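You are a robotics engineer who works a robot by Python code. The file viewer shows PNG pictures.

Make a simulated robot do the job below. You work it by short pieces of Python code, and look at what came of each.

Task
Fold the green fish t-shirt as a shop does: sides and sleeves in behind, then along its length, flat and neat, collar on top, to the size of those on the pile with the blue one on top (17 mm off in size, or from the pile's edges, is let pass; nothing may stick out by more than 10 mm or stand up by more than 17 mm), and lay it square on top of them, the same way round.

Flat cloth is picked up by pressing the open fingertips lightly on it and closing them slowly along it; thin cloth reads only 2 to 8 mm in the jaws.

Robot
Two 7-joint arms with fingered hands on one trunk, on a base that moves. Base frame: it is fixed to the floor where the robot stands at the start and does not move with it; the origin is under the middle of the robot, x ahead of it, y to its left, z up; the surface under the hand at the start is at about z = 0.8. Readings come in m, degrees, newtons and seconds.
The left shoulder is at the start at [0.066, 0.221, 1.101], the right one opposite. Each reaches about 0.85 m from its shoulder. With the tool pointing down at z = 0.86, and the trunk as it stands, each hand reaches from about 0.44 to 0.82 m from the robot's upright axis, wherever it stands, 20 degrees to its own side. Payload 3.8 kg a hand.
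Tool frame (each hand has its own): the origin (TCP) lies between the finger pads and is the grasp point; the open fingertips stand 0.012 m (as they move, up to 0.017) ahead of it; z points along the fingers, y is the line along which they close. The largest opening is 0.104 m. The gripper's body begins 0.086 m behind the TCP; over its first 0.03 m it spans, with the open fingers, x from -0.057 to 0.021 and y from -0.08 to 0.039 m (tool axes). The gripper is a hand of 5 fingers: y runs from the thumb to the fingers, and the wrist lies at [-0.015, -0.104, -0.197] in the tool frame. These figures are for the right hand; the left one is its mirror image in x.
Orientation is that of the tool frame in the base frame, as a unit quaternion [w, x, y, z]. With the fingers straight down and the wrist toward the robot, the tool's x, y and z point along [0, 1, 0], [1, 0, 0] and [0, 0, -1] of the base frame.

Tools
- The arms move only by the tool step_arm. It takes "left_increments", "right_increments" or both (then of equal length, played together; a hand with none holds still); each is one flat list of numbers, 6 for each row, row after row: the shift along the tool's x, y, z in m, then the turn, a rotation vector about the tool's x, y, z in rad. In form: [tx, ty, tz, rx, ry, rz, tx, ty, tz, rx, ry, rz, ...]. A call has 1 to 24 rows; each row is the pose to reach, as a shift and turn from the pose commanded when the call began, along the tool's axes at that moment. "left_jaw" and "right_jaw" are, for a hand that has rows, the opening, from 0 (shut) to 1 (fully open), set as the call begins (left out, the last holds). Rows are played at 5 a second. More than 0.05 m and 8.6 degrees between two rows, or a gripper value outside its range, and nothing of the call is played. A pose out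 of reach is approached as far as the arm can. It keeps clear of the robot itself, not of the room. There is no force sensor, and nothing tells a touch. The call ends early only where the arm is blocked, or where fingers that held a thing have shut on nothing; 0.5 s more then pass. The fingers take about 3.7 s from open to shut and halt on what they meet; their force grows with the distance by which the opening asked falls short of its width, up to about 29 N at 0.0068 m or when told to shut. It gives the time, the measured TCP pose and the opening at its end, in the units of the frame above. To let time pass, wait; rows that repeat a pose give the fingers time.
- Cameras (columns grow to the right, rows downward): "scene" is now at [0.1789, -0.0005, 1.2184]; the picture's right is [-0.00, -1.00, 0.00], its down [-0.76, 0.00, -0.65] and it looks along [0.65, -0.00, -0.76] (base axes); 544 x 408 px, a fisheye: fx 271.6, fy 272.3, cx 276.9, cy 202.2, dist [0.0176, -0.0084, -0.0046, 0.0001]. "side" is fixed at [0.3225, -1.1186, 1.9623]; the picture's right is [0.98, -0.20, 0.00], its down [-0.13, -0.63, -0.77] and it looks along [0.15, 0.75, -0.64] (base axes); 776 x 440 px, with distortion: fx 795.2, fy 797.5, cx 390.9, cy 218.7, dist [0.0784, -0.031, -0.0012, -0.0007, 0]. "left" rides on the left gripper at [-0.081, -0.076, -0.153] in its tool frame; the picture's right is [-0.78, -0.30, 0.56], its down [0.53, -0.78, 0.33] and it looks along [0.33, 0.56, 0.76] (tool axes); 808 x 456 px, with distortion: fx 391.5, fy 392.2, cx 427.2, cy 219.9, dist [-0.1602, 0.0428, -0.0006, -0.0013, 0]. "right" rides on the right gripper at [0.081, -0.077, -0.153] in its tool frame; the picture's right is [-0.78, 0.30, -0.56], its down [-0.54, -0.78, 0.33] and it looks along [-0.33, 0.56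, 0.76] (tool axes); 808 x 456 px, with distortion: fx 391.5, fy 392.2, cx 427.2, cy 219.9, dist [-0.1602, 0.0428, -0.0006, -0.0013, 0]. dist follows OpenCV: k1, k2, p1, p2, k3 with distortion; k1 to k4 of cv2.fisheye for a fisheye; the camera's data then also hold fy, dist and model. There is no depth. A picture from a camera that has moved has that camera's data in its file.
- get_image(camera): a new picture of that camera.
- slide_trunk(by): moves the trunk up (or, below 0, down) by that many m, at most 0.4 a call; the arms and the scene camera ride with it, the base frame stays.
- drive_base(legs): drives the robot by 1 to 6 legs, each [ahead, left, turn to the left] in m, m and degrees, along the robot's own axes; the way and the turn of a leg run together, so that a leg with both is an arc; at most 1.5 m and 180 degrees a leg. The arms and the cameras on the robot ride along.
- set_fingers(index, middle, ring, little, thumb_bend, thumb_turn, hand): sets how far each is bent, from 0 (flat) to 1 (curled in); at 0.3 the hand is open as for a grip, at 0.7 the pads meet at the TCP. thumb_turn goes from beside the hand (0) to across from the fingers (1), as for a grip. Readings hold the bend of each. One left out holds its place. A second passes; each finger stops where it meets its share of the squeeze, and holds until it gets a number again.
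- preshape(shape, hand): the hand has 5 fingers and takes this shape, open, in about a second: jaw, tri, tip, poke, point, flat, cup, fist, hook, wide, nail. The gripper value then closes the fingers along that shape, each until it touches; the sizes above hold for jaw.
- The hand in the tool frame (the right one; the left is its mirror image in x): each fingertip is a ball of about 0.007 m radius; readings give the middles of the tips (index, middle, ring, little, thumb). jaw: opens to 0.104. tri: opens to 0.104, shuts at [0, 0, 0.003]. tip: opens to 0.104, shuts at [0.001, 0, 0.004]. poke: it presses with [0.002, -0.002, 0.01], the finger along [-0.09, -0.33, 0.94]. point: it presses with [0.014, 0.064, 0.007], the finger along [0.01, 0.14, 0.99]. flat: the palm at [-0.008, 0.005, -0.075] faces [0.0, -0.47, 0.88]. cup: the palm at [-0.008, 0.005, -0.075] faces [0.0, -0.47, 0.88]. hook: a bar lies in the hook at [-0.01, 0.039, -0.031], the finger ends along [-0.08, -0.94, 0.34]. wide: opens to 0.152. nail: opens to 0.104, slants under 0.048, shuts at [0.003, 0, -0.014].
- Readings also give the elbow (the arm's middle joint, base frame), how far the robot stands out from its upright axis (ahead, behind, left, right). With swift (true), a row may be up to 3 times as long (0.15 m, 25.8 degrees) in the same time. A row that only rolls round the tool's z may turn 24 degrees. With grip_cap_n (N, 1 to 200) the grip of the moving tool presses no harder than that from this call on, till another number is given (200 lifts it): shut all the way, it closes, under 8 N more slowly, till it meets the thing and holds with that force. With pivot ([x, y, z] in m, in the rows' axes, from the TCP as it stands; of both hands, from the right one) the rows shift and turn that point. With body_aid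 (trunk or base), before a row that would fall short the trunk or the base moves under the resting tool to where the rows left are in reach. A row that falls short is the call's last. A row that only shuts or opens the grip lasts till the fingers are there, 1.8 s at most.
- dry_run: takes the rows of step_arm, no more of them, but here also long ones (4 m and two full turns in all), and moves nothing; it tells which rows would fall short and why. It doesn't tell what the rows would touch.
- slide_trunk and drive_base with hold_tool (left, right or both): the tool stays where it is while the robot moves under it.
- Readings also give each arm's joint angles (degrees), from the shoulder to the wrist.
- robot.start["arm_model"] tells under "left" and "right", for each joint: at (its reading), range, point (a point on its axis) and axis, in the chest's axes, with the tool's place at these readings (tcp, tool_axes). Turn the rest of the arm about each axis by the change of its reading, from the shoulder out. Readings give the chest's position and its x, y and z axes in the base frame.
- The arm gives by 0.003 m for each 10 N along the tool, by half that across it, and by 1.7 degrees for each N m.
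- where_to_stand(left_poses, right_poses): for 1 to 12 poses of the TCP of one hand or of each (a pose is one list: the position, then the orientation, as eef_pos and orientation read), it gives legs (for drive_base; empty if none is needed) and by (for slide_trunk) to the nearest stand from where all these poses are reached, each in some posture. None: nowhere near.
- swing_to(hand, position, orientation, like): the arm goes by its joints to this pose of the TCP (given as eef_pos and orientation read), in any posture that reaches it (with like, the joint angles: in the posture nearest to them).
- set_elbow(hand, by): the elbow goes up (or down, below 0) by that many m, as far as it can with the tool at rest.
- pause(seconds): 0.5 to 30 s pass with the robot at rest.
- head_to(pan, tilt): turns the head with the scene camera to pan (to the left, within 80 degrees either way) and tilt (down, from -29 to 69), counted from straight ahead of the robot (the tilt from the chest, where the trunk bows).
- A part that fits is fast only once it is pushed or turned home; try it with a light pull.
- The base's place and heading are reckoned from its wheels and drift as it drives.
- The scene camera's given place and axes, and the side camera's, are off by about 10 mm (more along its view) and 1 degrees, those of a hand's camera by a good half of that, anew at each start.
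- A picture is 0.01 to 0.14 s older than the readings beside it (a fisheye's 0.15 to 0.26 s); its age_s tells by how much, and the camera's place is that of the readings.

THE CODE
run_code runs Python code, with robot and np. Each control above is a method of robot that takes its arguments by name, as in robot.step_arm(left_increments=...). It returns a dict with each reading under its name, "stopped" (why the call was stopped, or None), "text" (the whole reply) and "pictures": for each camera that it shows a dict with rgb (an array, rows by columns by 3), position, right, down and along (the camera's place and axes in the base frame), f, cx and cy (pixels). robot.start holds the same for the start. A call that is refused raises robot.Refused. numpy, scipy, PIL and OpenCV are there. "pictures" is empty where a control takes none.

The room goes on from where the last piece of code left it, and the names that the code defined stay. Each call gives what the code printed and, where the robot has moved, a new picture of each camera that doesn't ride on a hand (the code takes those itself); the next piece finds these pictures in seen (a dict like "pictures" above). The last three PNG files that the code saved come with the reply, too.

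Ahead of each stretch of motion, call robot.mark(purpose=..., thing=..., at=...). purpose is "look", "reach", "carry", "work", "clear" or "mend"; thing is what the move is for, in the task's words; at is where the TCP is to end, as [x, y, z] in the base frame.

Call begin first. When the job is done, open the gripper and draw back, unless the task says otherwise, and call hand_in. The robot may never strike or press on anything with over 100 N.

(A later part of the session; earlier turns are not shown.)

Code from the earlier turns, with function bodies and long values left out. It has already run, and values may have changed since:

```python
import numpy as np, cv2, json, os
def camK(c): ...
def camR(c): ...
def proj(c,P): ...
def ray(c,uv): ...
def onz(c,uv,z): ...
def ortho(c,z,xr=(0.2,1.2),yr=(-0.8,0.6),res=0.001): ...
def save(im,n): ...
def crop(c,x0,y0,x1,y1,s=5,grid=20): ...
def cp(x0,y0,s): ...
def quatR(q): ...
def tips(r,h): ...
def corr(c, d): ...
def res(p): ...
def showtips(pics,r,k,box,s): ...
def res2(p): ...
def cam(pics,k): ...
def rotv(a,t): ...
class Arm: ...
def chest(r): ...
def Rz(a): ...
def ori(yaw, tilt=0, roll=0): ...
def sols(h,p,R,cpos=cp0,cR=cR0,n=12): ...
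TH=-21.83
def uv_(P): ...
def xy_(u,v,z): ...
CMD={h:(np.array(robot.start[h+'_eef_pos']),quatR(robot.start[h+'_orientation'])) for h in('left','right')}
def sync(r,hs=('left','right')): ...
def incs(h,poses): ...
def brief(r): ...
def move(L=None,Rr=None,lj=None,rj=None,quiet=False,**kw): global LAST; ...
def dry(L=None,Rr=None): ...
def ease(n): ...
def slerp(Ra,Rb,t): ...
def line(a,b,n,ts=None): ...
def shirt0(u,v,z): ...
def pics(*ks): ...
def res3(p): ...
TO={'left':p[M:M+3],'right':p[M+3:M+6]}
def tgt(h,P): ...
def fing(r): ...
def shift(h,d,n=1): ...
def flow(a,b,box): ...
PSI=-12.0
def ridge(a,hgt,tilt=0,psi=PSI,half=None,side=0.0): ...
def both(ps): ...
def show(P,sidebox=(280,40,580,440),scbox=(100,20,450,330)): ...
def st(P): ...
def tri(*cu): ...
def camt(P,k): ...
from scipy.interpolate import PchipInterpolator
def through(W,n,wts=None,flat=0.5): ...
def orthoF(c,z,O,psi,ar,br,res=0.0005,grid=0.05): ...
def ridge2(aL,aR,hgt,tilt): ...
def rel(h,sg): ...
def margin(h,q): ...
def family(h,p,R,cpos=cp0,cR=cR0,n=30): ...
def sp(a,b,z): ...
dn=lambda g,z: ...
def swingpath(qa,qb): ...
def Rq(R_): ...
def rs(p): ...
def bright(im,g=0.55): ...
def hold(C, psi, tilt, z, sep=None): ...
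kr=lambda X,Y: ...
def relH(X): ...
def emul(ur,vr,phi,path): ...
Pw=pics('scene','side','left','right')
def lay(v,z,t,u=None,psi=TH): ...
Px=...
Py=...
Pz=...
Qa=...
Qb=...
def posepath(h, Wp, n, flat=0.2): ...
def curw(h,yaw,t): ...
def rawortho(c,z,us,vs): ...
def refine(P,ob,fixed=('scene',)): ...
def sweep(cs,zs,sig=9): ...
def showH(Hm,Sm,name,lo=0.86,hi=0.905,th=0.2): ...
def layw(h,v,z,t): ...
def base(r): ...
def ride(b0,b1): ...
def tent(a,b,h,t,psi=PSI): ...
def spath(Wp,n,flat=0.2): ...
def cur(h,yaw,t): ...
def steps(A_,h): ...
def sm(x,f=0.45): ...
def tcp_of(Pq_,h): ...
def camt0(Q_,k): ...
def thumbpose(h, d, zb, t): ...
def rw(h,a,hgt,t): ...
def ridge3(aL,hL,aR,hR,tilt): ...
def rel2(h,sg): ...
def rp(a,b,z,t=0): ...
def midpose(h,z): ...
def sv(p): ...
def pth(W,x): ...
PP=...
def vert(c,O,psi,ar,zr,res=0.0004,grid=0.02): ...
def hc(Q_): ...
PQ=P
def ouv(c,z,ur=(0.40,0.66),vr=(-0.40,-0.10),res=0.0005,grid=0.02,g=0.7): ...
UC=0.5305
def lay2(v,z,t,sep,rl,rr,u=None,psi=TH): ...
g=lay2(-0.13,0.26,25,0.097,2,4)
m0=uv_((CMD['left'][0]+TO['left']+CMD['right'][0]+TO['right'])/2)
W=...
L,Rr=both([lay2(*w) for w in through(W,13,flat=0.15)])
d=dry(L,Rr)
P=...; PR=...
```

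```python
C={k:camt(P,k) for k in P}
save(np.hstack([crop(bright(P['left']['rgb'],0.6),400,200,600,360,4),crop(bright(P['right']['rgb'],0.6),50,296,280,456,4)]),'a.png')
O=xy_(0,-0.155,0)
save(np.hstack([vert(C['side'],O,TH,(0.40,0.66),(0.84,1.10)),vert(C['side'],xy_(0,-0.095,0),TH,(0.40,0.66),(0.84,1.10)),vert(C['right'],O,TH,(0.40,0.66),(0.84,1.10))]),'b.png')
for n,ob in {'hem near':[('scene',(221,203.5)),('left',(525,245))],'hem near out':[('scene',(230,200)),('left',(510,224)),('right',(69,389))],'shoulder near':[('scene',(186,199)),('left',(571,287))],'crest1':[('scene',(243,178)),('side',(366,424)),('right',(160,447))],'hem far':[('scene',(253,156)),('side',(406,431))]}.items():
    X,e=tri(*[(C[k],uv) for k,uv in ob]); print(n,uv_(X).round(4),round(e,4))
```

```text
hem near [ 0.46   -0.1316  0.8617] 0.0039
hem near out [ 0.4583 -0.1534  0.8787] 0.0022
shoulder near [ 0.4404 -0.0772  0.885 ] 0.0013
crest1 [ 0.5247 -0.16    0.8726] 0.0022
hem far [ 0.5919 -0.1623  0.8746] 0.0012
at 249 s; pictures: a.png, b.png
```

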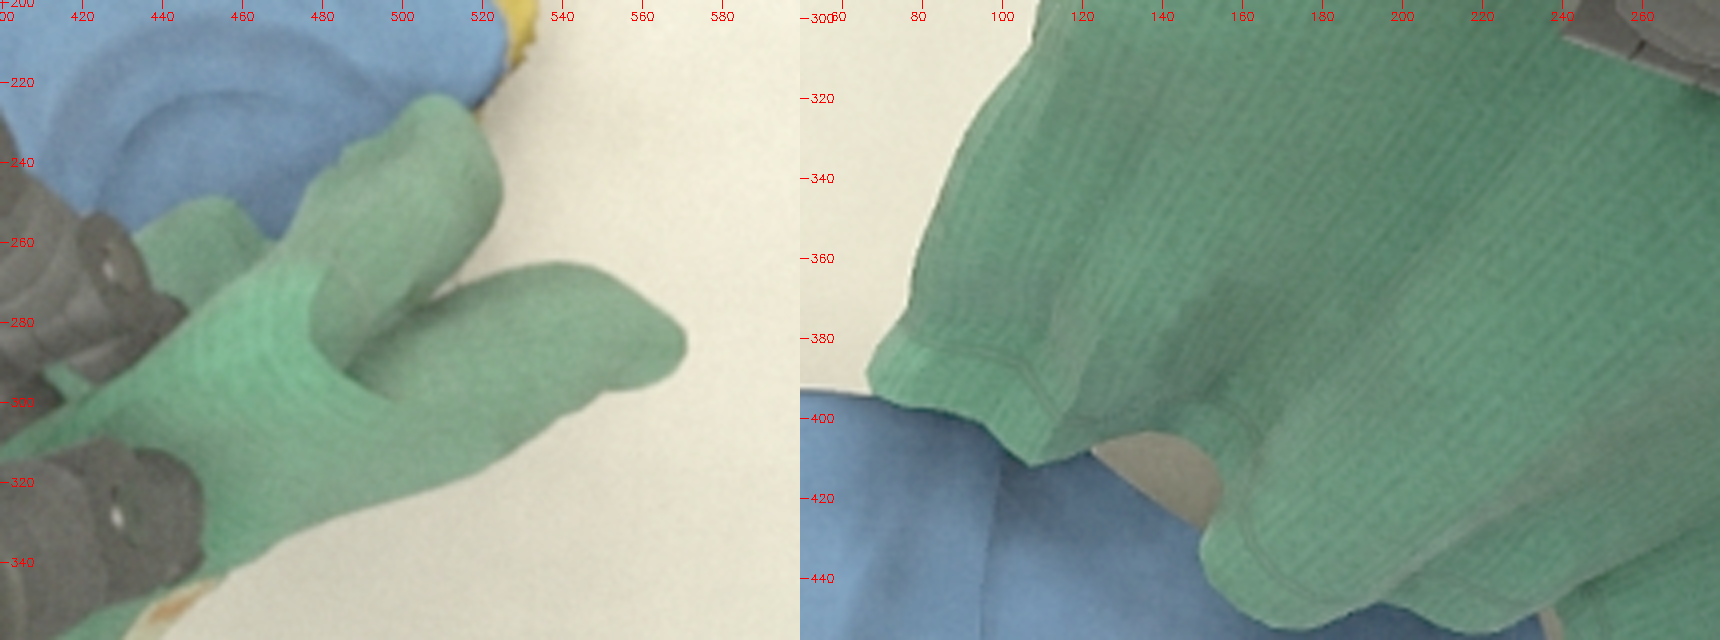

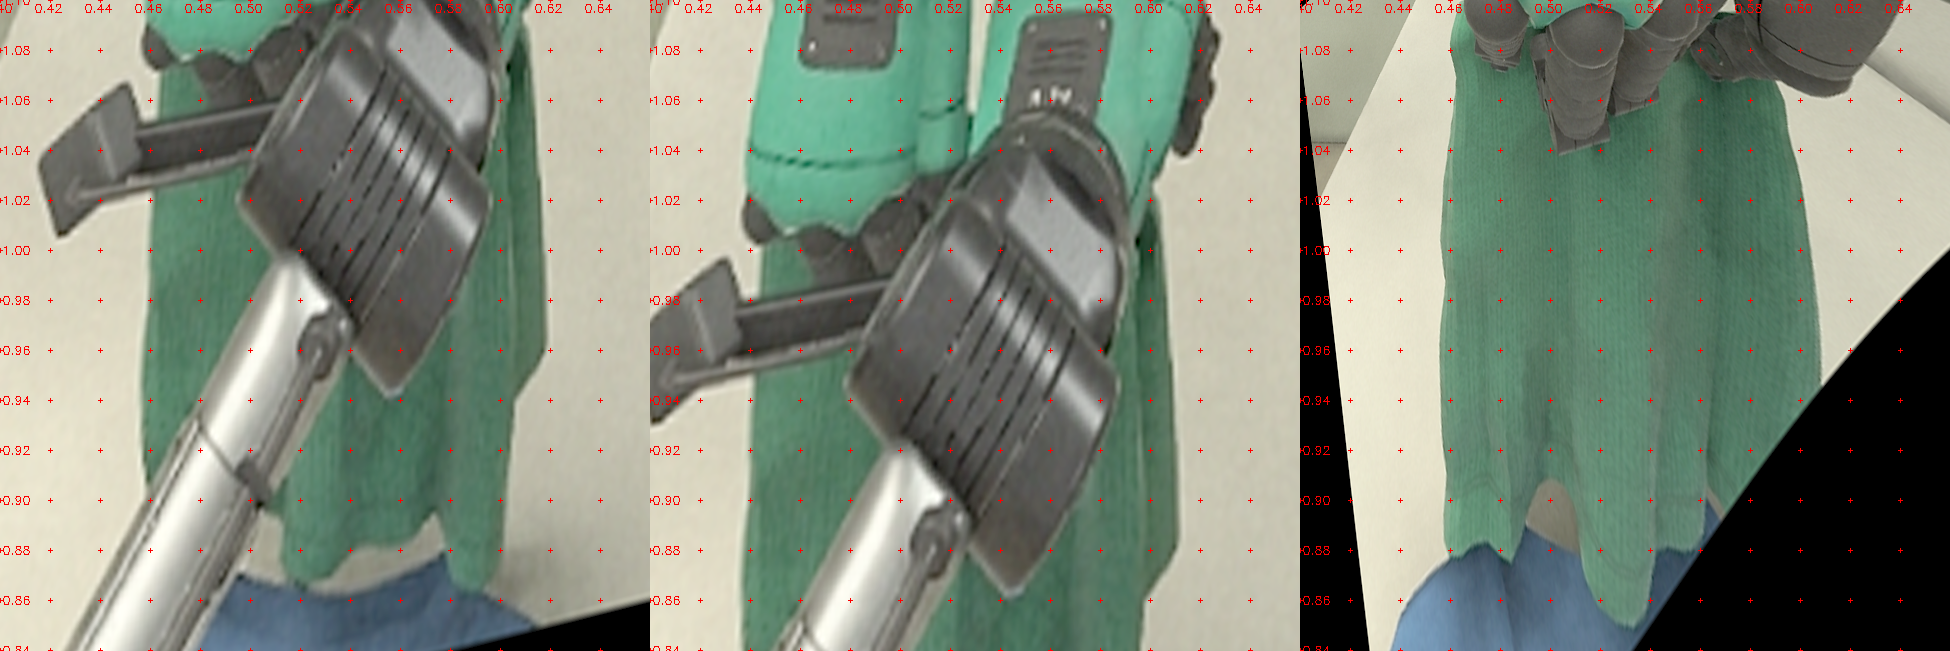

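```python
W=[(-0.128,0.256,25,0.097,2,4),(-0.128,0.235,27,0.101,0.5,1),(-0.140,0.2255,29,0.102,0,0),(-0.165,0.221,30,0.102,0,0),(-0.21,0.206,33,0.102,0,0),(-0.255,0.177,37,0.102,0,0),(-0.292,0.141,40,0.102,0,0),(-0.321,0.102,42,0.102,0,0),(-0.333,0.073,42,0.102,0,0)]
W=np.array(W); s=np.r_[0,np.cumsum(np.linalg.norm(np.diff(W[:,:2],axis=0),axis=1))]; x=np.arange(1,25)/24; x=0.25*x+0.75*(0.5-0.5*np.cos(np.pi*x))
L,Rr=both([lay2(*w) for w in PchipInterpolator(s,W)(x*s[-1])]); print(steps(L,'left'),steps(Rr,'right'))
d=dry(L,Rr)
if 'short' not in d['text']:
    robot.mark(purpose="carry",thing="green fish t-shirt: lay it on the pile, collar on top",at=[float(x) for x in xy_(0.53,-0.346,0.881)])
    r=move(L,Rr); fing(r)
    P=pics('scene','side','left','right'); PS=P
    save(np.vstack([np.hstack([bright(Q_[h]['rgb'],0.7) for h in('left','right')]) for Q_ in(P,Pz)]),'a.png')
    save(np.hstack([crop(bright(Q_['scene']['rgb'],0.65),200,120,380,260,5) for Q_ in(P,Pz)]),'c.png')
    save(np.vstack([np.hstack([ouv(camt(Q_,k),0.882,vr=(-0.39,-0.09)) for k in('side','scene','left')]) for Q_ in(P,Pz)]),'b.png')
```

```text
(np.float64(0.0177), np.float64(1.4)) (np.float64(0.0177), np.float64(1.5))
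every row is in reach
left fingertips at the last pose, as now bent (base frame): [[0.314, -0.49, 0.883], [0.333, -0.498, 0.883], [0.347, -0.504, 0.886], [0.357, -0.518, 0.896], [0.326, -0.482, 0.895]]
right fingertips at the last pose, as now bent (base frame): [[0.407, -0.52, 0.886], [0.42, -0.524, 0.886], [0.437, -0.538, 0.886], [0.448, -0.552, 0.897], [0.407, -0.534, 0.877]]
t 254.3 stopped None
left uvz [ 0.4809 -0.3387  0.889 ] err [-1.4 -1.9  1.3] [-0.1  0.3 -0.1] open 0.0 elbow [ 0.307 -0.124  1.115] q [104.2, -9.1, -93.5, 61.1, 92.2, -92.4, -30.1]
right uvz [ 0.5778 -0.3387  0.8868] err [-3.3 -2.7  0.1] [-0.   0.5 -0.2] open 0.0 elbow [ 0.301 -0.699  0.977] q [61.1, 47.4, -52.3, 78.1, 140.4, -58.7, -82.5]
left [0.69, 0.7, 0.71, 0.72, 0.68, 1.0] [[-6.9, 3.6, 4.6], [11.9, 3.8, 5.1], [28.2, 2.4, 2.0], [42.8, 2.3, -12.4], [1.2, -13.1, 4.1]] tipz [0.8762 0.8756 0.8788 0.8895 0.8877]
right [0.67, 0.68, 0.71, 0.72, 0.68, 1.0] [[6.9, 5.7, 4.3], [-6.7, 6.8, 6.0], [-27.7, 0.8, 0.8], [-43.2, 2.3, -12.6], [0.9, -11.5, 3.3]] tipz [0.8804 0.8798 0.8795 0.8904 0.8697]
at 255 s; pictures: scene, side, a.png, c.png, b.png
```

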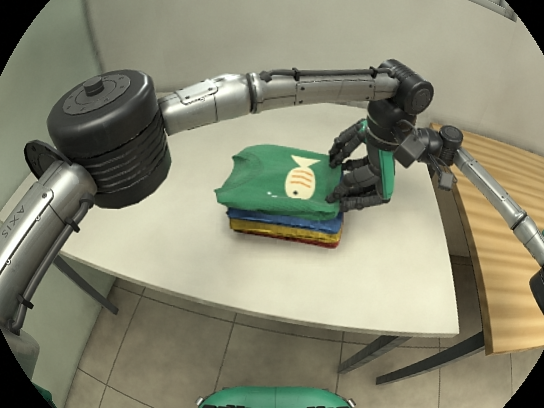

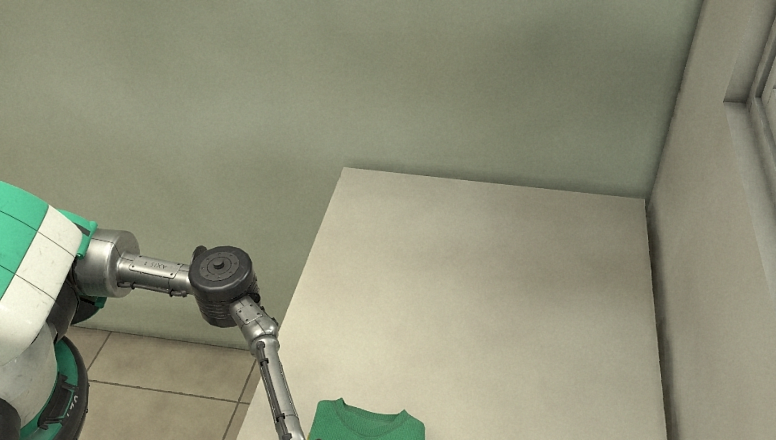

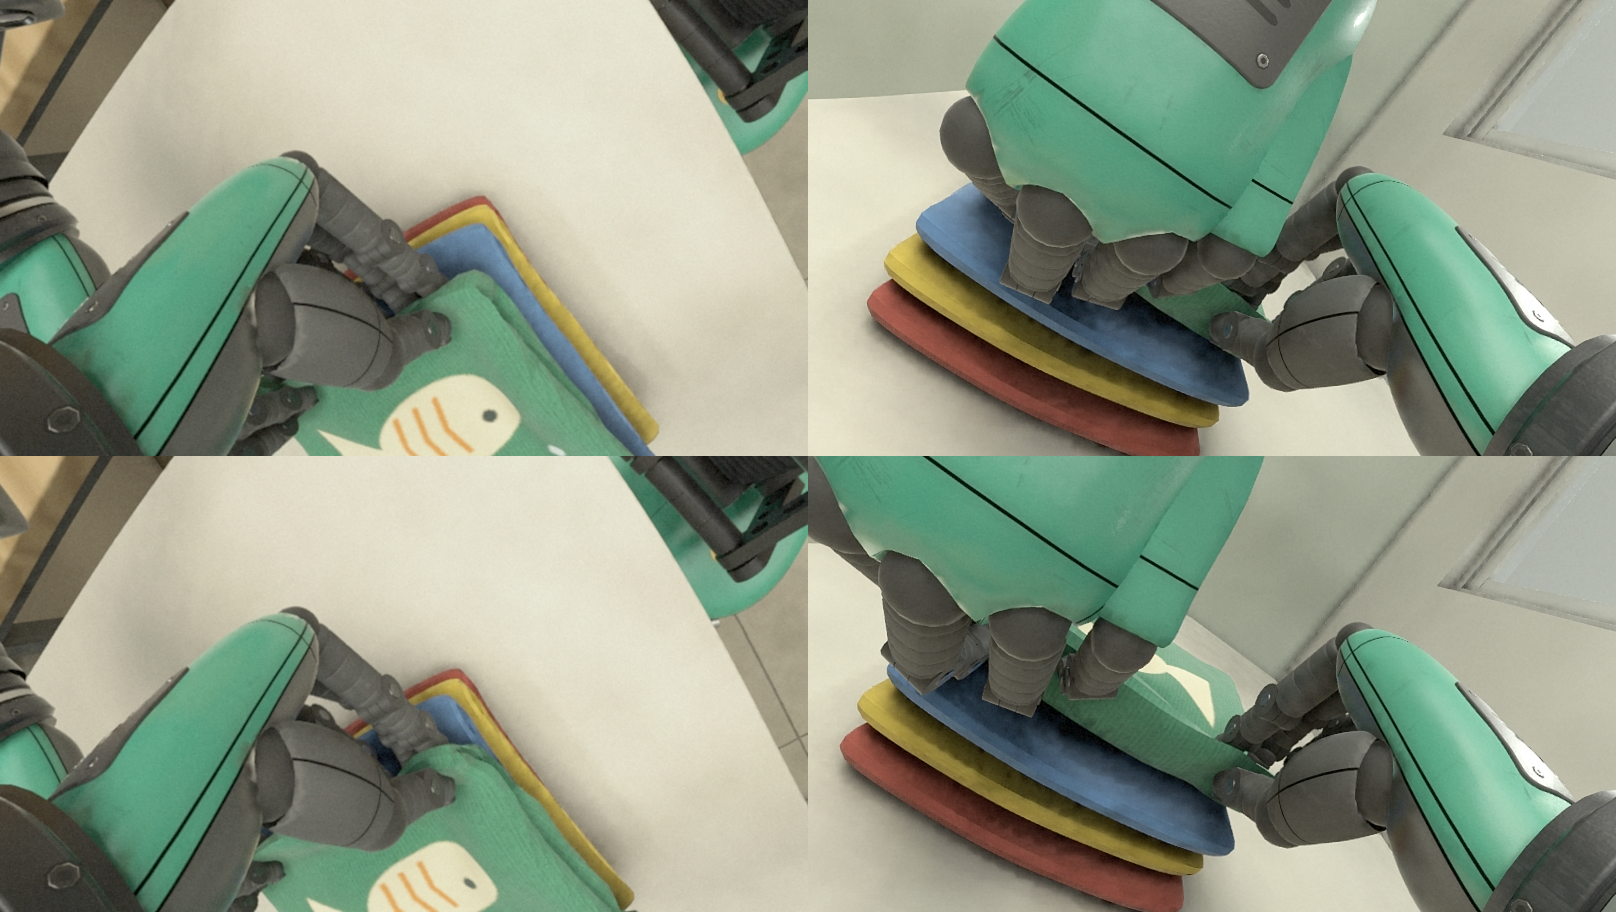

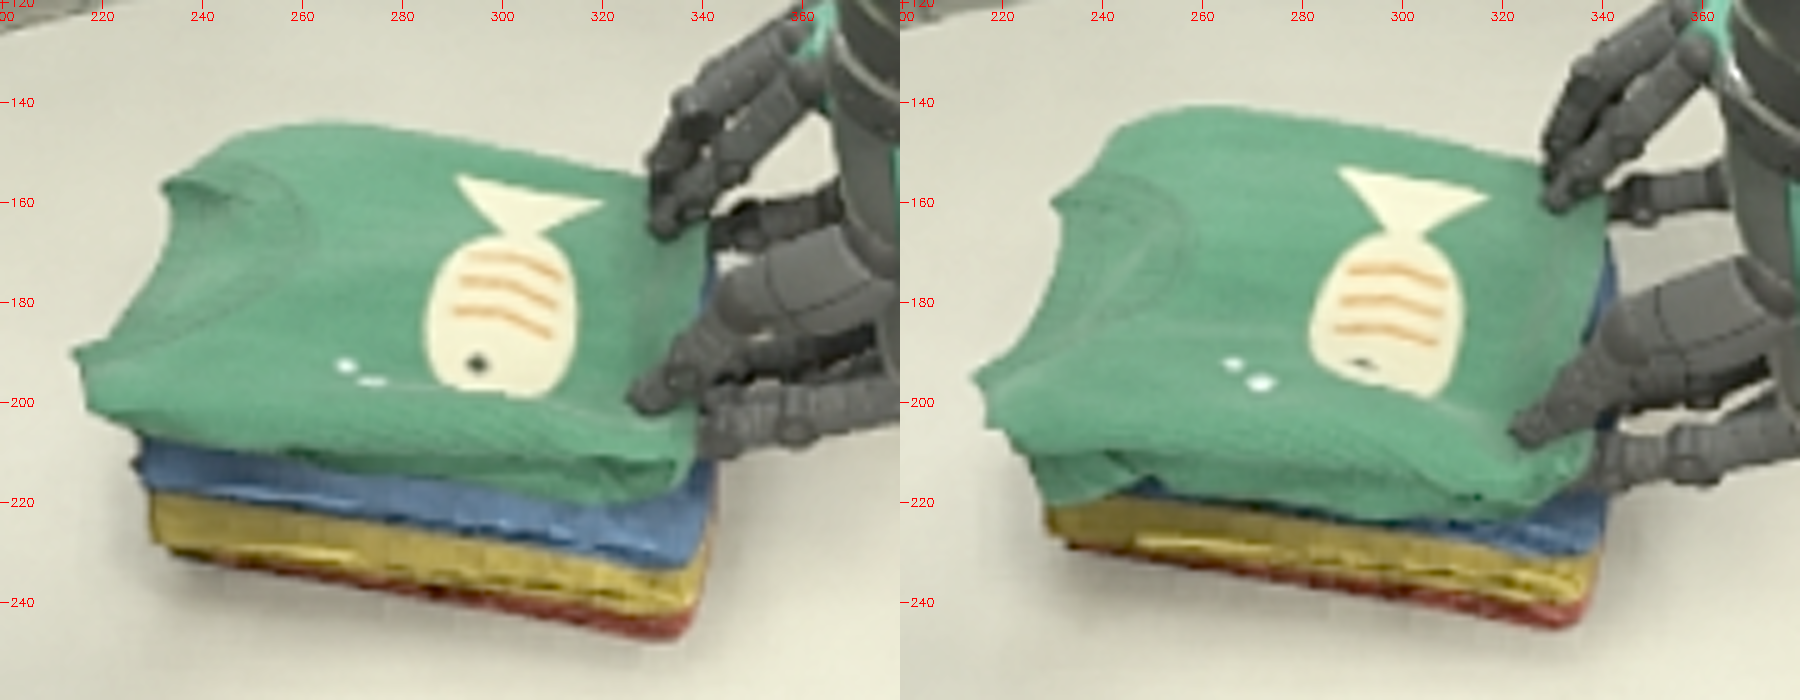

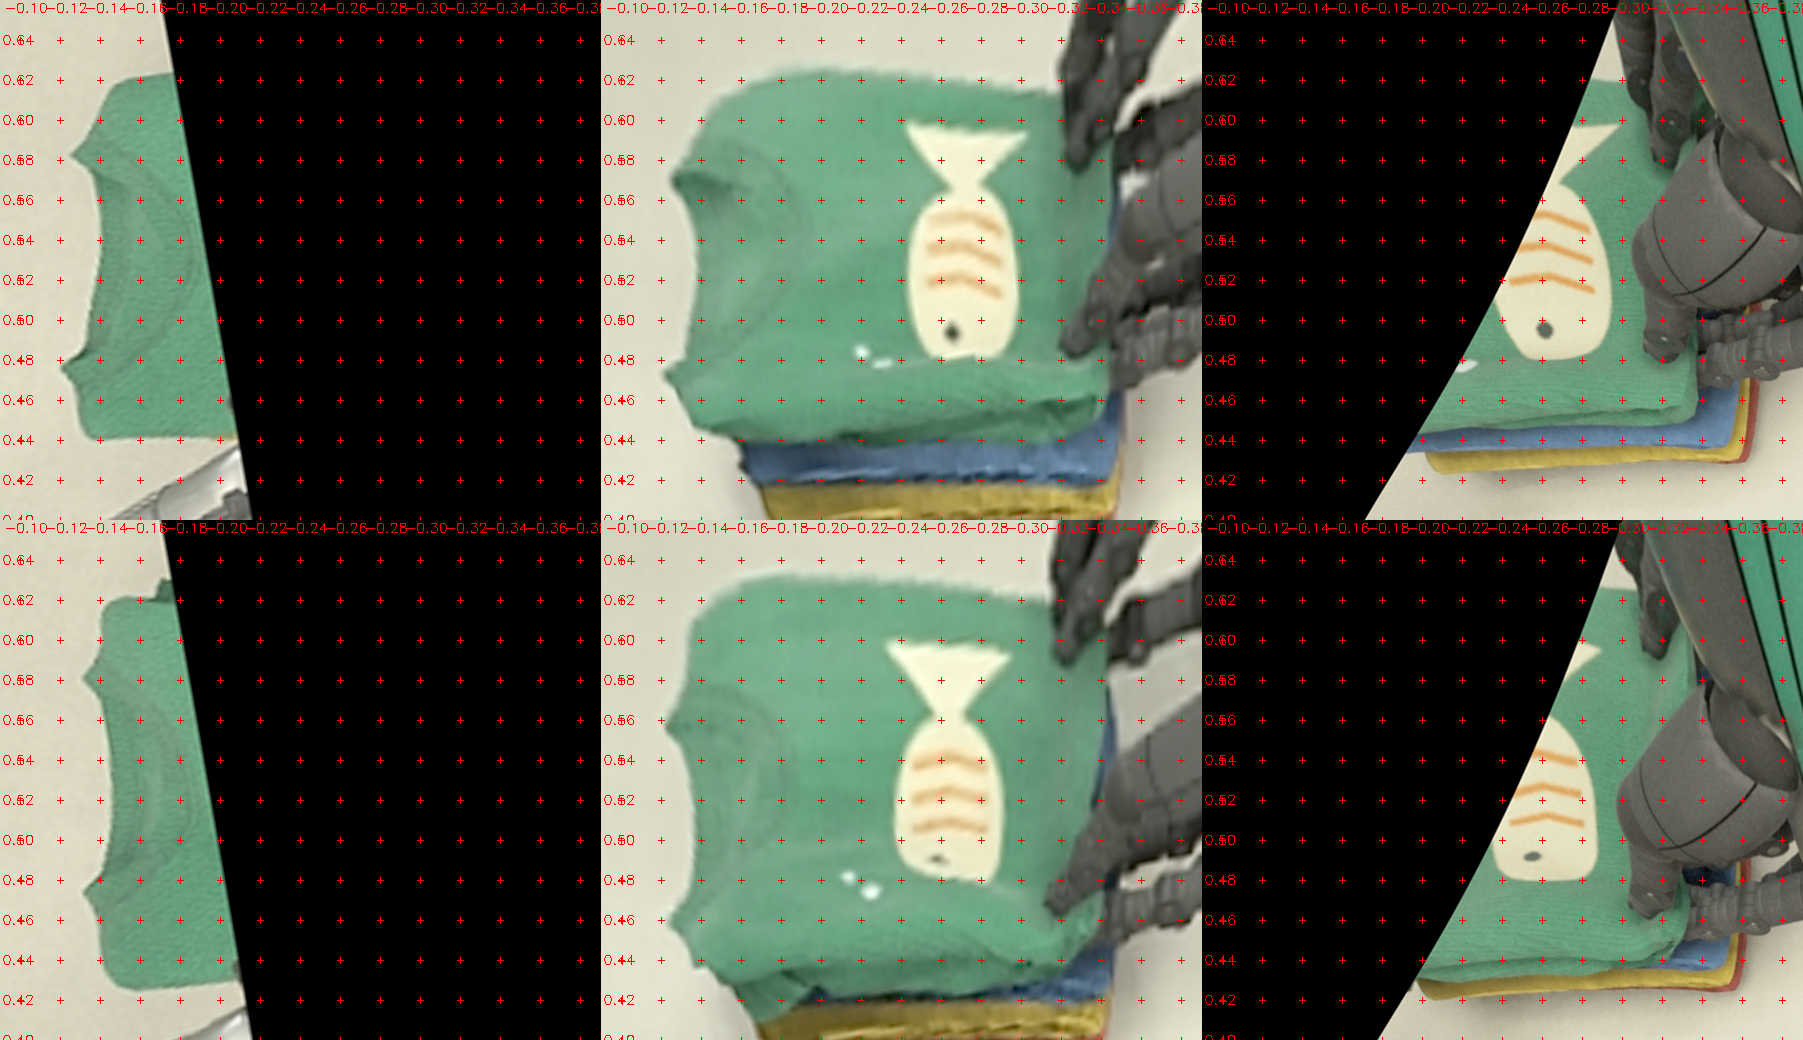

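```python
save(np.vstack([np.hstack([crop(bright(Q_['side']['rgb'],0.7),295,385,435,440,7) for Q_ in(PP,P)]),np.hstack([crop(bright(Q_['scene']['rgb'],0.7),205,135,345,235,7) for Q_ in(PQ,P)])]),'a.png')
save(np.hstack([ouv(camt(PP,'side'),0.852,vr=(-0.25,-0.09)),ouv(camt(PQ,'left'),0.852,vr=(-0.25,-0.09)),ouv(camt(PQ,'scene'),0.852,vr=(-0.25,-0.09)),ouv(camt(PR,'left'),0.852,vr=(-0.39,-0.09))]),'b.png')
```

```text
at 255 s; pictures: a.png, b.png
```

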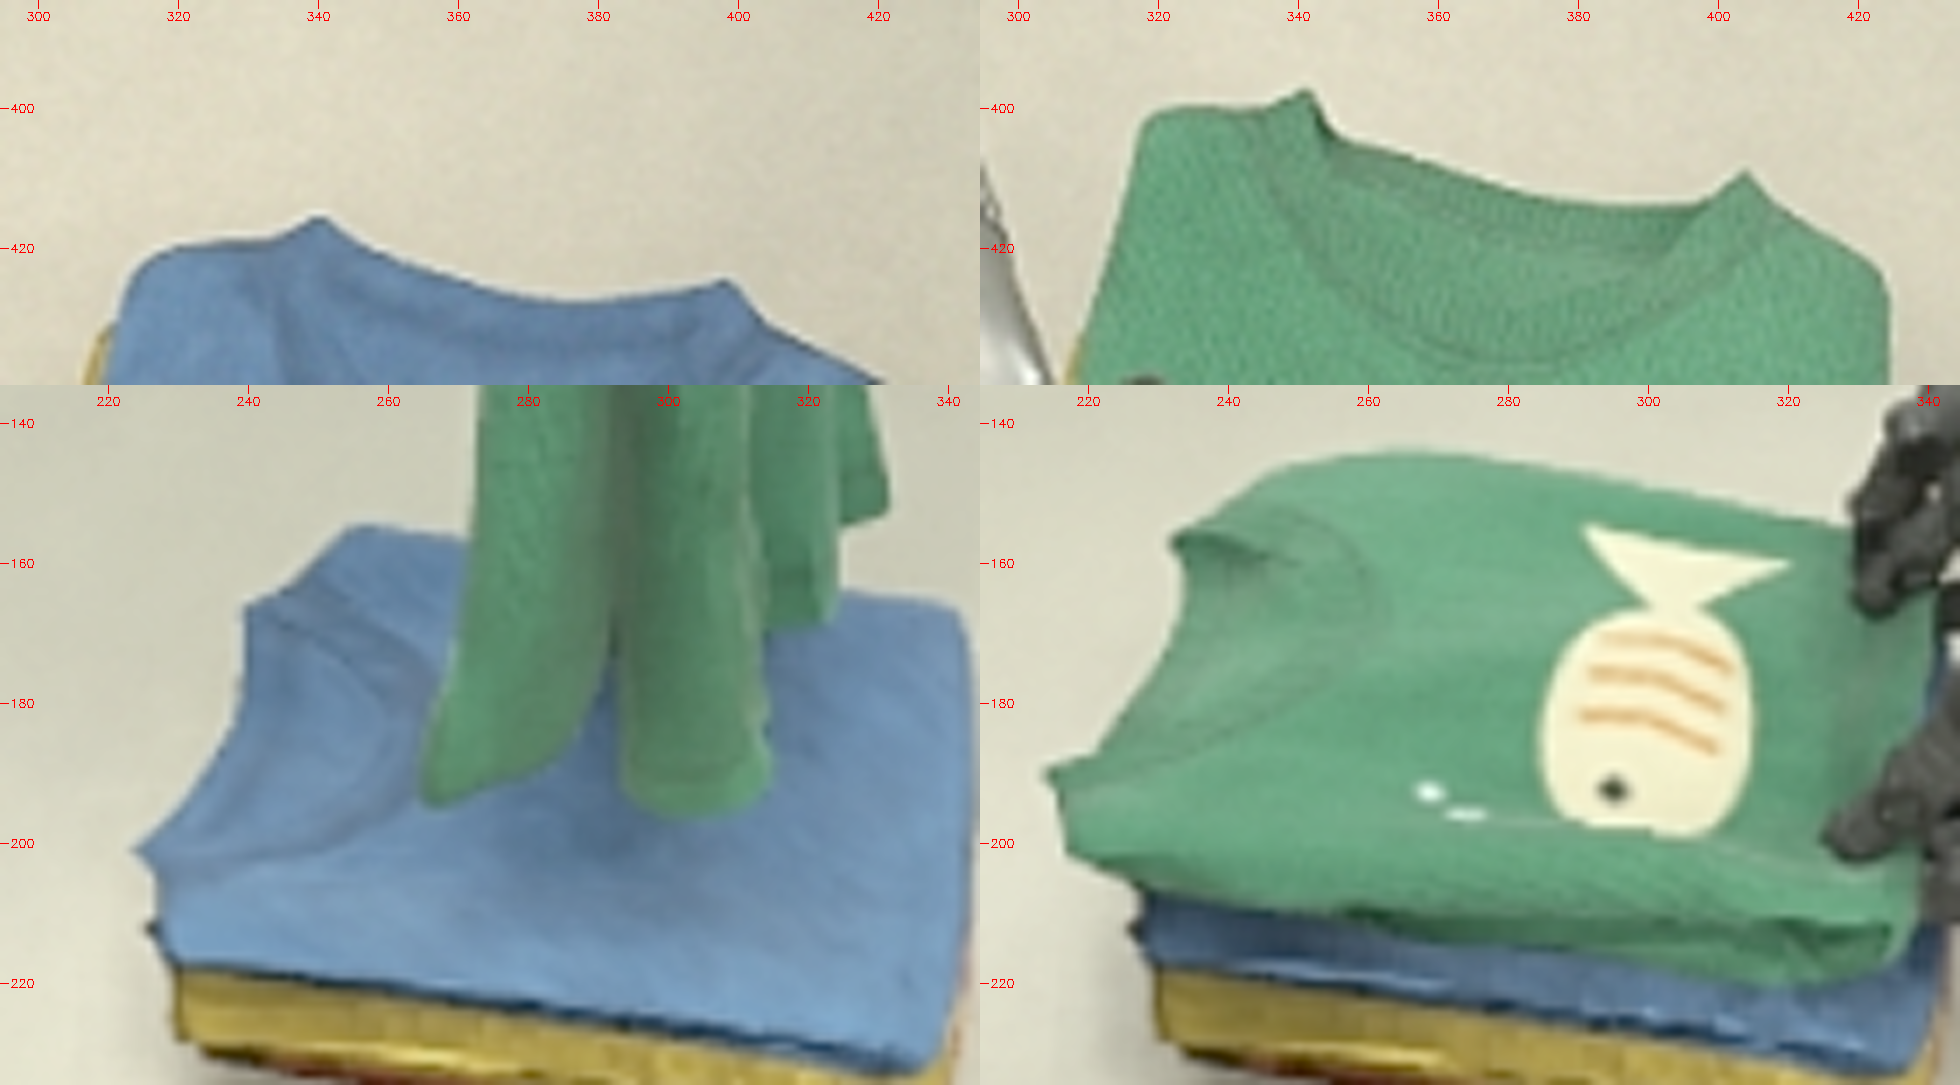

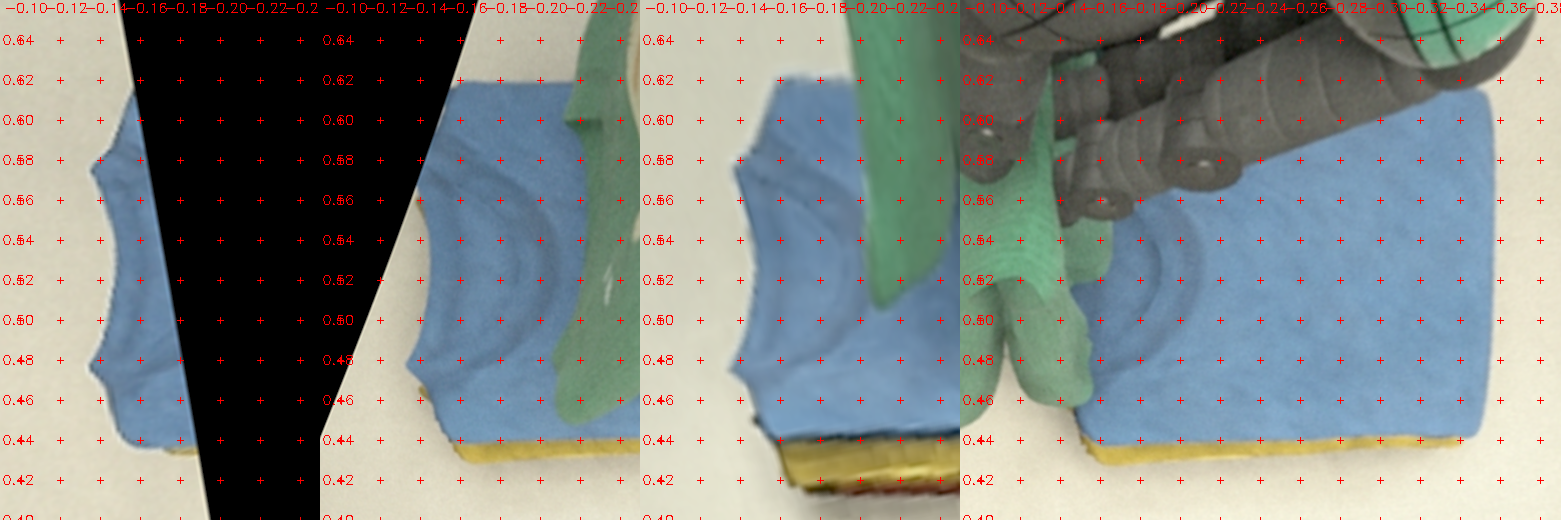

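```python
C={k:camt(P,k) for k in P}
for n,ob in {'blue near tip':[('scene',(223.8,201)),('side',(340.2,415.3))],'blue far tip':[('scene',(239.5,166)),('side',(398.3,424.5))],'green near tip':[('scene',(213.6,190)),('side',(341,397.3))],'green far tip':[('scene',(231.7,156.5)),('side',(403.8,409))],'green near shoulder':[('scene',(217.3,201)),('side',(318,401.5))],'green far shoulder':[('scene',(246,146.5)),('side',(423,423))]}.items():
    X,e=tri(*[(C[k],uv) for k,uv in ob]); print(n,uv_(X).round(4),round(e,4))
```

```text
blue near tip [ 0.4761 -0.1342  0.8514] 0.0006
blue far tip [ 0.5753 -0.1368  0.8539] 0.0003
green near tip [ 0.4751 -0.1187  0.879 ] 0.0006
green far tip [ 0.5813 -0.1192  0.8728] 0.0007
green near shoulder [ 0.4421 -0.1398  0.889 ] 0.0002
green far shoulder [ 0.6168 -0.1414  0.8751] 0.0
at 255 s; pictures: none, as the robot has not moved
```

```python
L,Rr=both([lay2(-0.333-0.0135*x,0.073-0.007*x,42+2*x,0.102,0,0,u=0.5305-0.002*x) for x in sm(np.arange(1,6)/5)])
r=move(L,Rr); fing(r)
P=pics('scene','side','left','right'); PT_=P
save(np.vstack([np.hstack([bright(Q_[h]['rgb'],0.7) for h in('left','right')]) for Q_ in(P,Qa)]),'a.png')
save(np.vstack([np.hstack([crop(bright(Q_['side']['rgb'],0.7),295,385,435,440,7) for Q_ in(PP,P)]),np.hstack([crop(bright(Q_['scene']['rgb'],0.7),215,135,355,235,7) for Q_ in(PQ,P)])]),'b.png')
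```

```text
t 256.3 stopped None
left uvz [ 0.4791 -0.3519  0.8823] err [-1.1 -1.8  1.7] [-0.   0.2 -0.1] open 0.0 elbow [ 0.305 -0.144  1.111] q [103.6, -13.3, -94.5, 56.9, 91.4, -93.1, -30.3]
right uvz [ 0.5759 -0.3517  0.8799] err [-3.  -2.1  0.1] [ 0.2  0.4 -0.1] open 0.0 elbow [ 0.293 -0.703  0.971] q [58.2, 48.0, -50.1, 77.2, 142.8, -60.4, -85.9]
left [0.69, 0.7, 0.71, 0.72, 0.68, 1.0] [[-6.9, 3.6, 4.6], [11.9, 3.8, 5.1], [28.2, 2.4, 2.0], [42.8, 2.3, -12.4], [1.2, -13.1, 4.1]] tipz [0.8695 0.869  0.8721 0.8825 0.8814]
right [0.66, 0.68, 0.71, 0.72, 0.68, 1.0] [[6.9, 5.7, 4.3], [-6.7, 6.8, 6.0], [-27.7, 0.8, 0.8], [-43.2, 2.3, -12.6], [0.9, -11.5, 3.3]] tipz [0.8738 0.8733 0.8727 0.8832 0.8625]
at 259 s; pictures: scene, side, a.png, b.png
```

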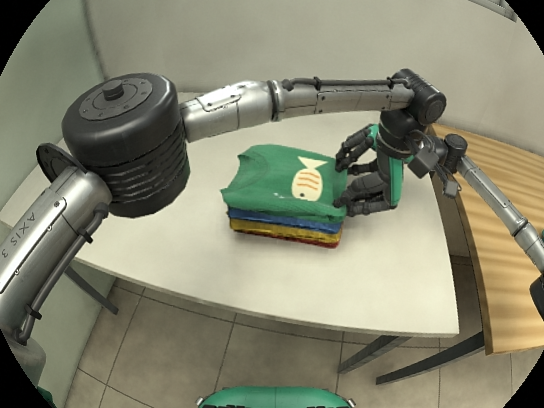

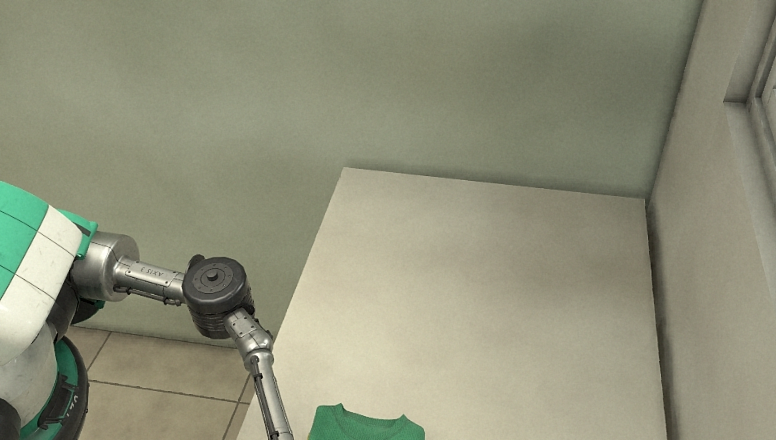

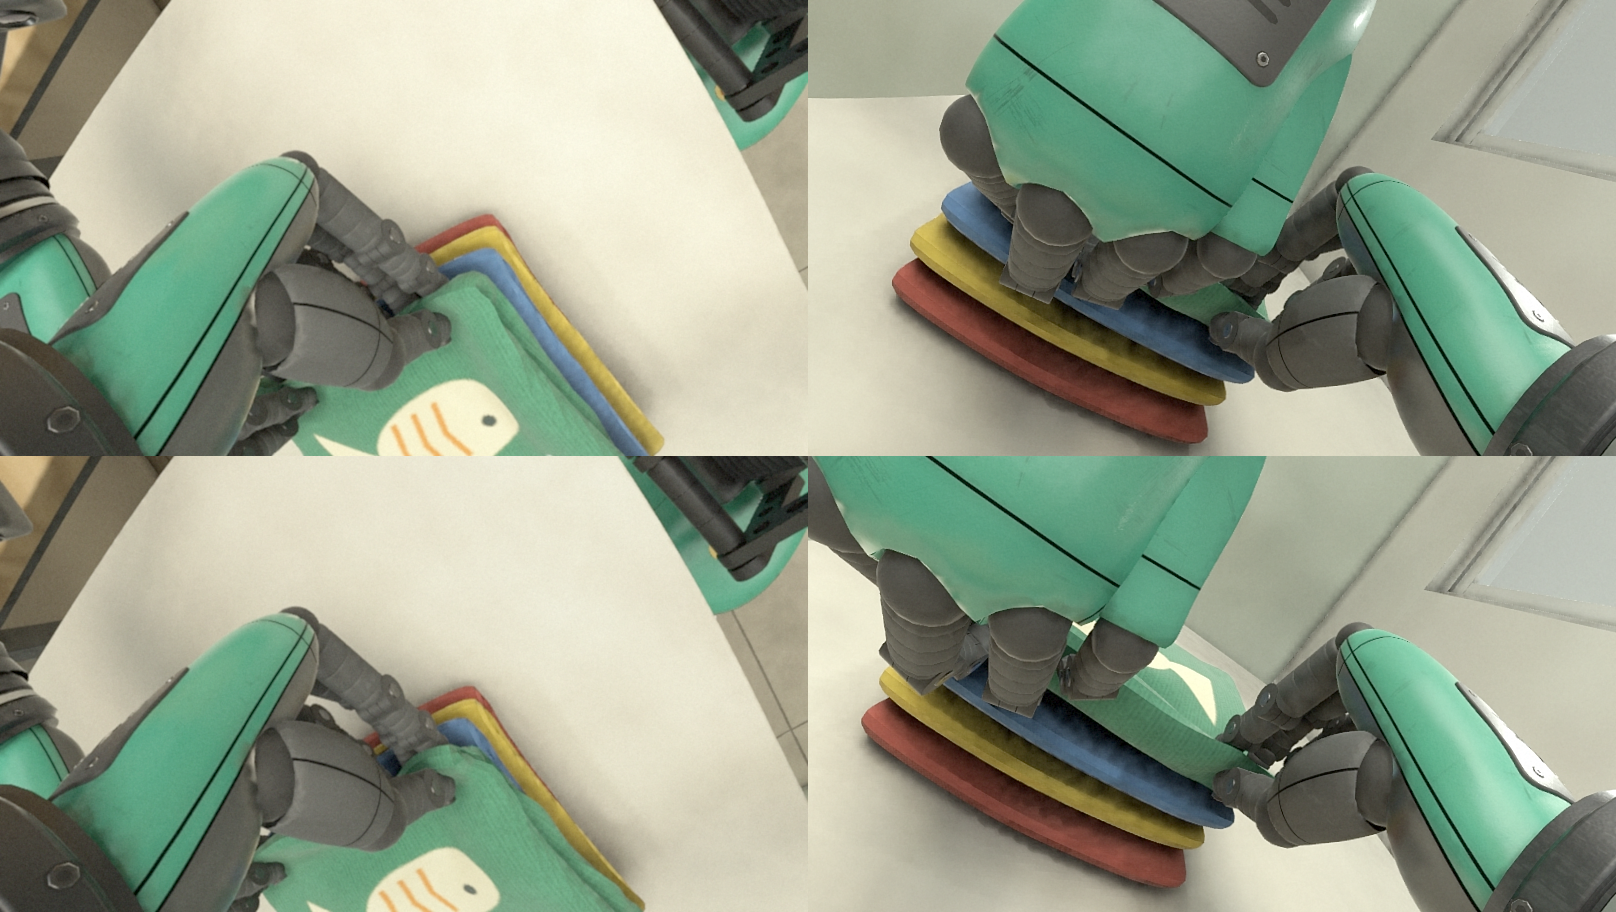

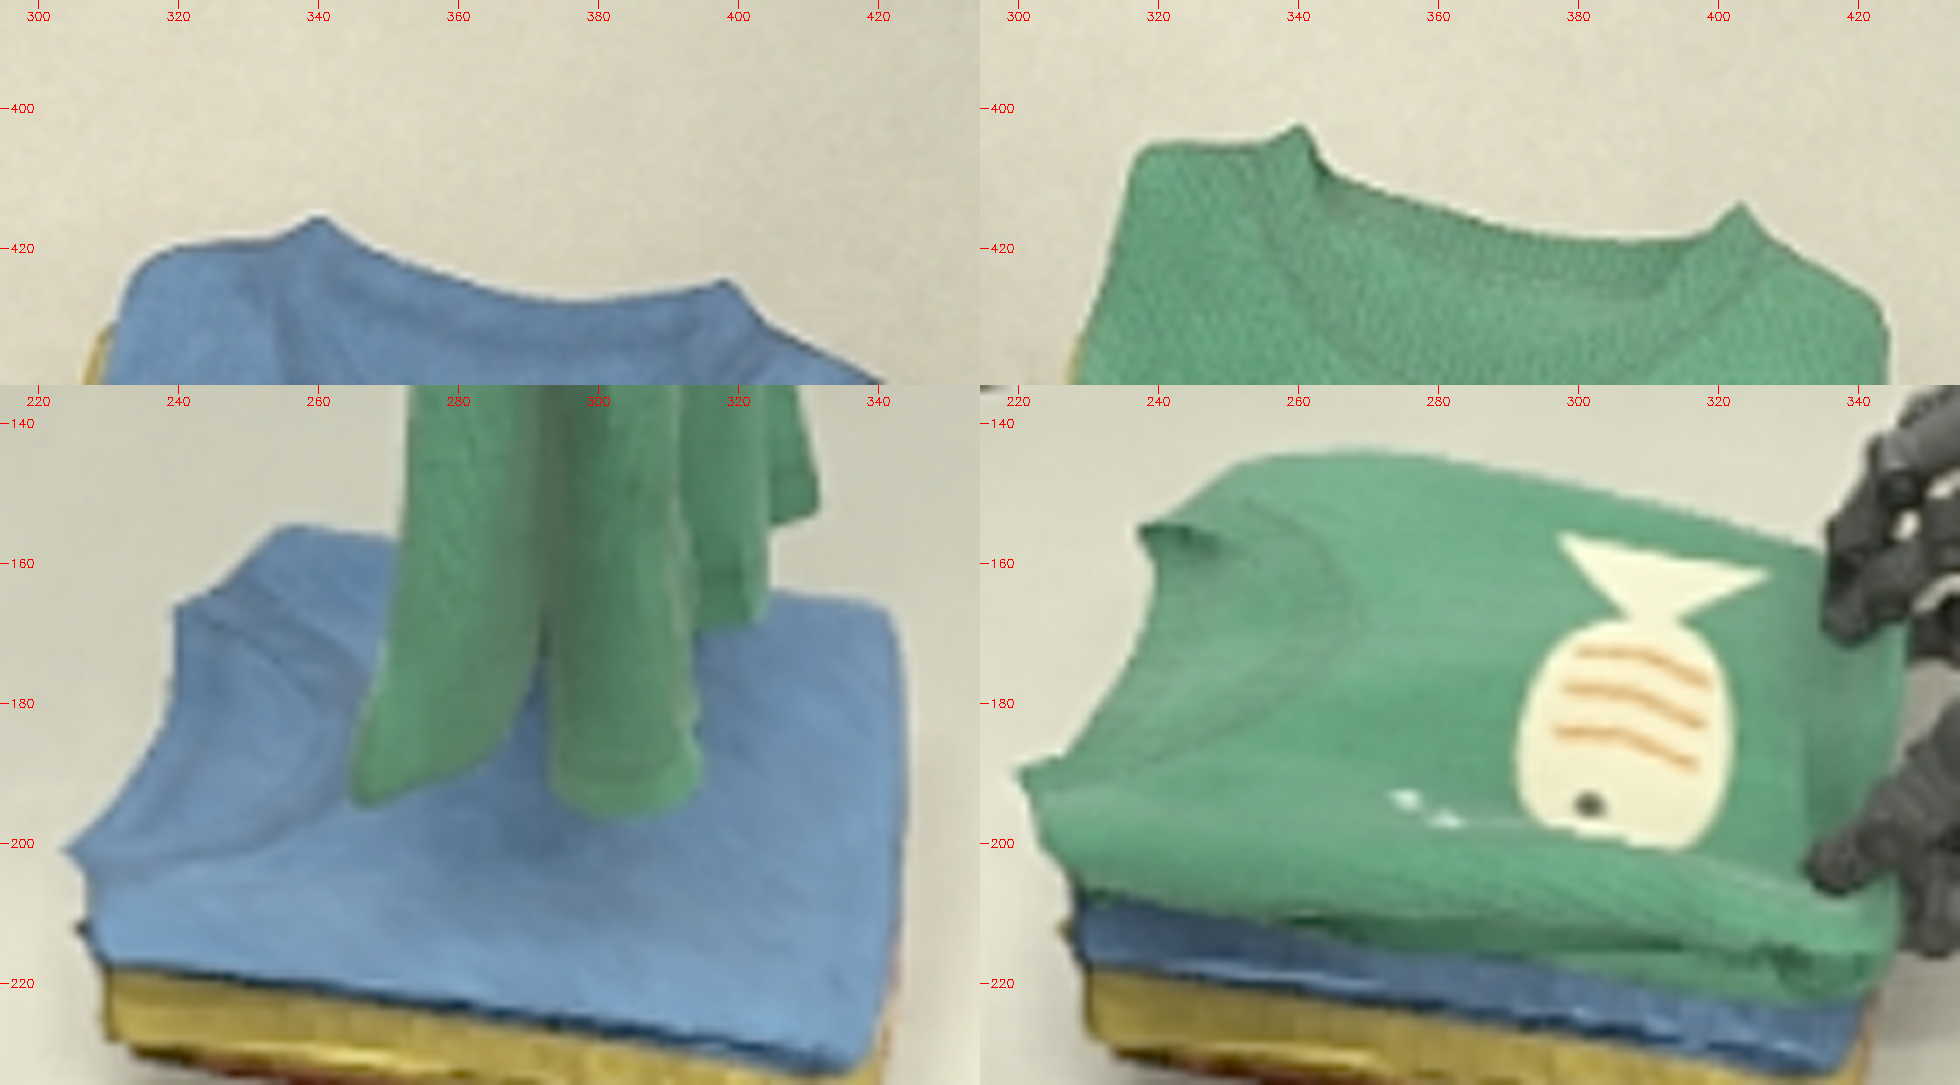

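```python
C={k:camt(P,k) for k in P}
for n,ob in {'green near tip':[('scene',(219.8,190)),('side',(340.2,402.3))],'green far tip':[('scene',(237.3,154.8)),('side',(403,413.5))],'green near shoulder':[('scene',(224.5,201)),('side',(317.2,406.5))]}.items():
    X,e=tri(*[(C[k],uv) for k,uv in ob]); print(n,uv_(X).round(4),round(e,4))
W=[(-0.3465,0.066,44),(-0.348,0.070,44),(-0.362,0.072,44),(-0.388,0.082,42),(-0.394,0.11,34),(-0.392,0.135,25)]
seq=[(-0.3465,0.067,44),(-0.3465,0.0685,44),(-0.347,0.07,44),(-0.348,0.0705,44)]+[tuple(w) for w in through(W[1:],10,flat=0.3)]
L,Rr=both([lay2(v,z,t,0.102+0.02*min(1,max(0,(z-0.08)/0.05)),0,0,u=0.5285) for v,z,t in seq]); print(steps(L,'left'),steps(Rr,'right'))
d=dry(L,Rr)
if 'short' not in d['text']:
    robot.mark(purpose="clear",thing="green fish t-shirt: let go and draw back",at=[float(x) for x in (L[-1][0]+Rr[-1][0])/2])
    r=move(L,Rr,0.2,0.2)
    P=pics('scene','side','left','right'); PU=P
    save(np.vstack([np.hstack([bright(Q_[h]['rgb'],0.7) for h in('left','right')]) for Q_ in(P,Qb)]),'a.png')
    save(np.vstack([np.hstack([crop(bright(Q_['side']['rgb'],0.7),295,385,435,440,7) for Q_ in(PP,P)]),np.hstack([crop(bright(Q_['scene']['rgb'],0.7),215,135,355,255,7) for Q_ in(Qb,P)])]),'b.png')
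```

```text
green near tip [ 0.4764 -0.1302  0.8803] 0.001
green far tip [ 0.5821 -0.132   0.8782] 0.0005
green near shoulder [ 0.4436 -0.1519  0.8907] 0.0007
(np.float64(0.0145), np.float64(4.0)) (np.float64(0.014), np.float64(4.0))
every row is in reach
left fingertips at the last pose, as now bent (base frame): [[0.28, -0.543, 0.946], [0.298, -0.55, 0.946], [0.313, -0.556, 0.949], [0.324, -0.567, 0.962], [0.293, -0.532, 0.954]]
right fingertips at the last pose, as now bent (base frame): [[0.393, -0.576, 0.946], [0.407, -0.58, 0.945], [0.423, -0.595, 0.947], [0.435, -0.605, 0.96], [0.393, -0.594, 0.94]]
t 266.5 stopped None
left uvz [ 0.4692 -0.3983  0.9524] err [-1.  -1.9  1.6] [ 0.1 -0.  -0.5] open 0.0198 elbow [ 0.305 -0.114  1.14 ] q [108.3, -7.0, -86.0, 64.7, 100.7, -85.3, -28.3]
right uvz [ 0.5866 -0.3965  0.9474] err [-2.4 -2.6 -0.2] [-0.1  0.2  0.1] open 0.0211 elbow [ 0.31  -0.717  1.031] q [75.0, 52.9, -54.7, 80.4, 126.3, -69.1, -64.5]
at 266 s; pictures: scene, side, a.png, b.png
```

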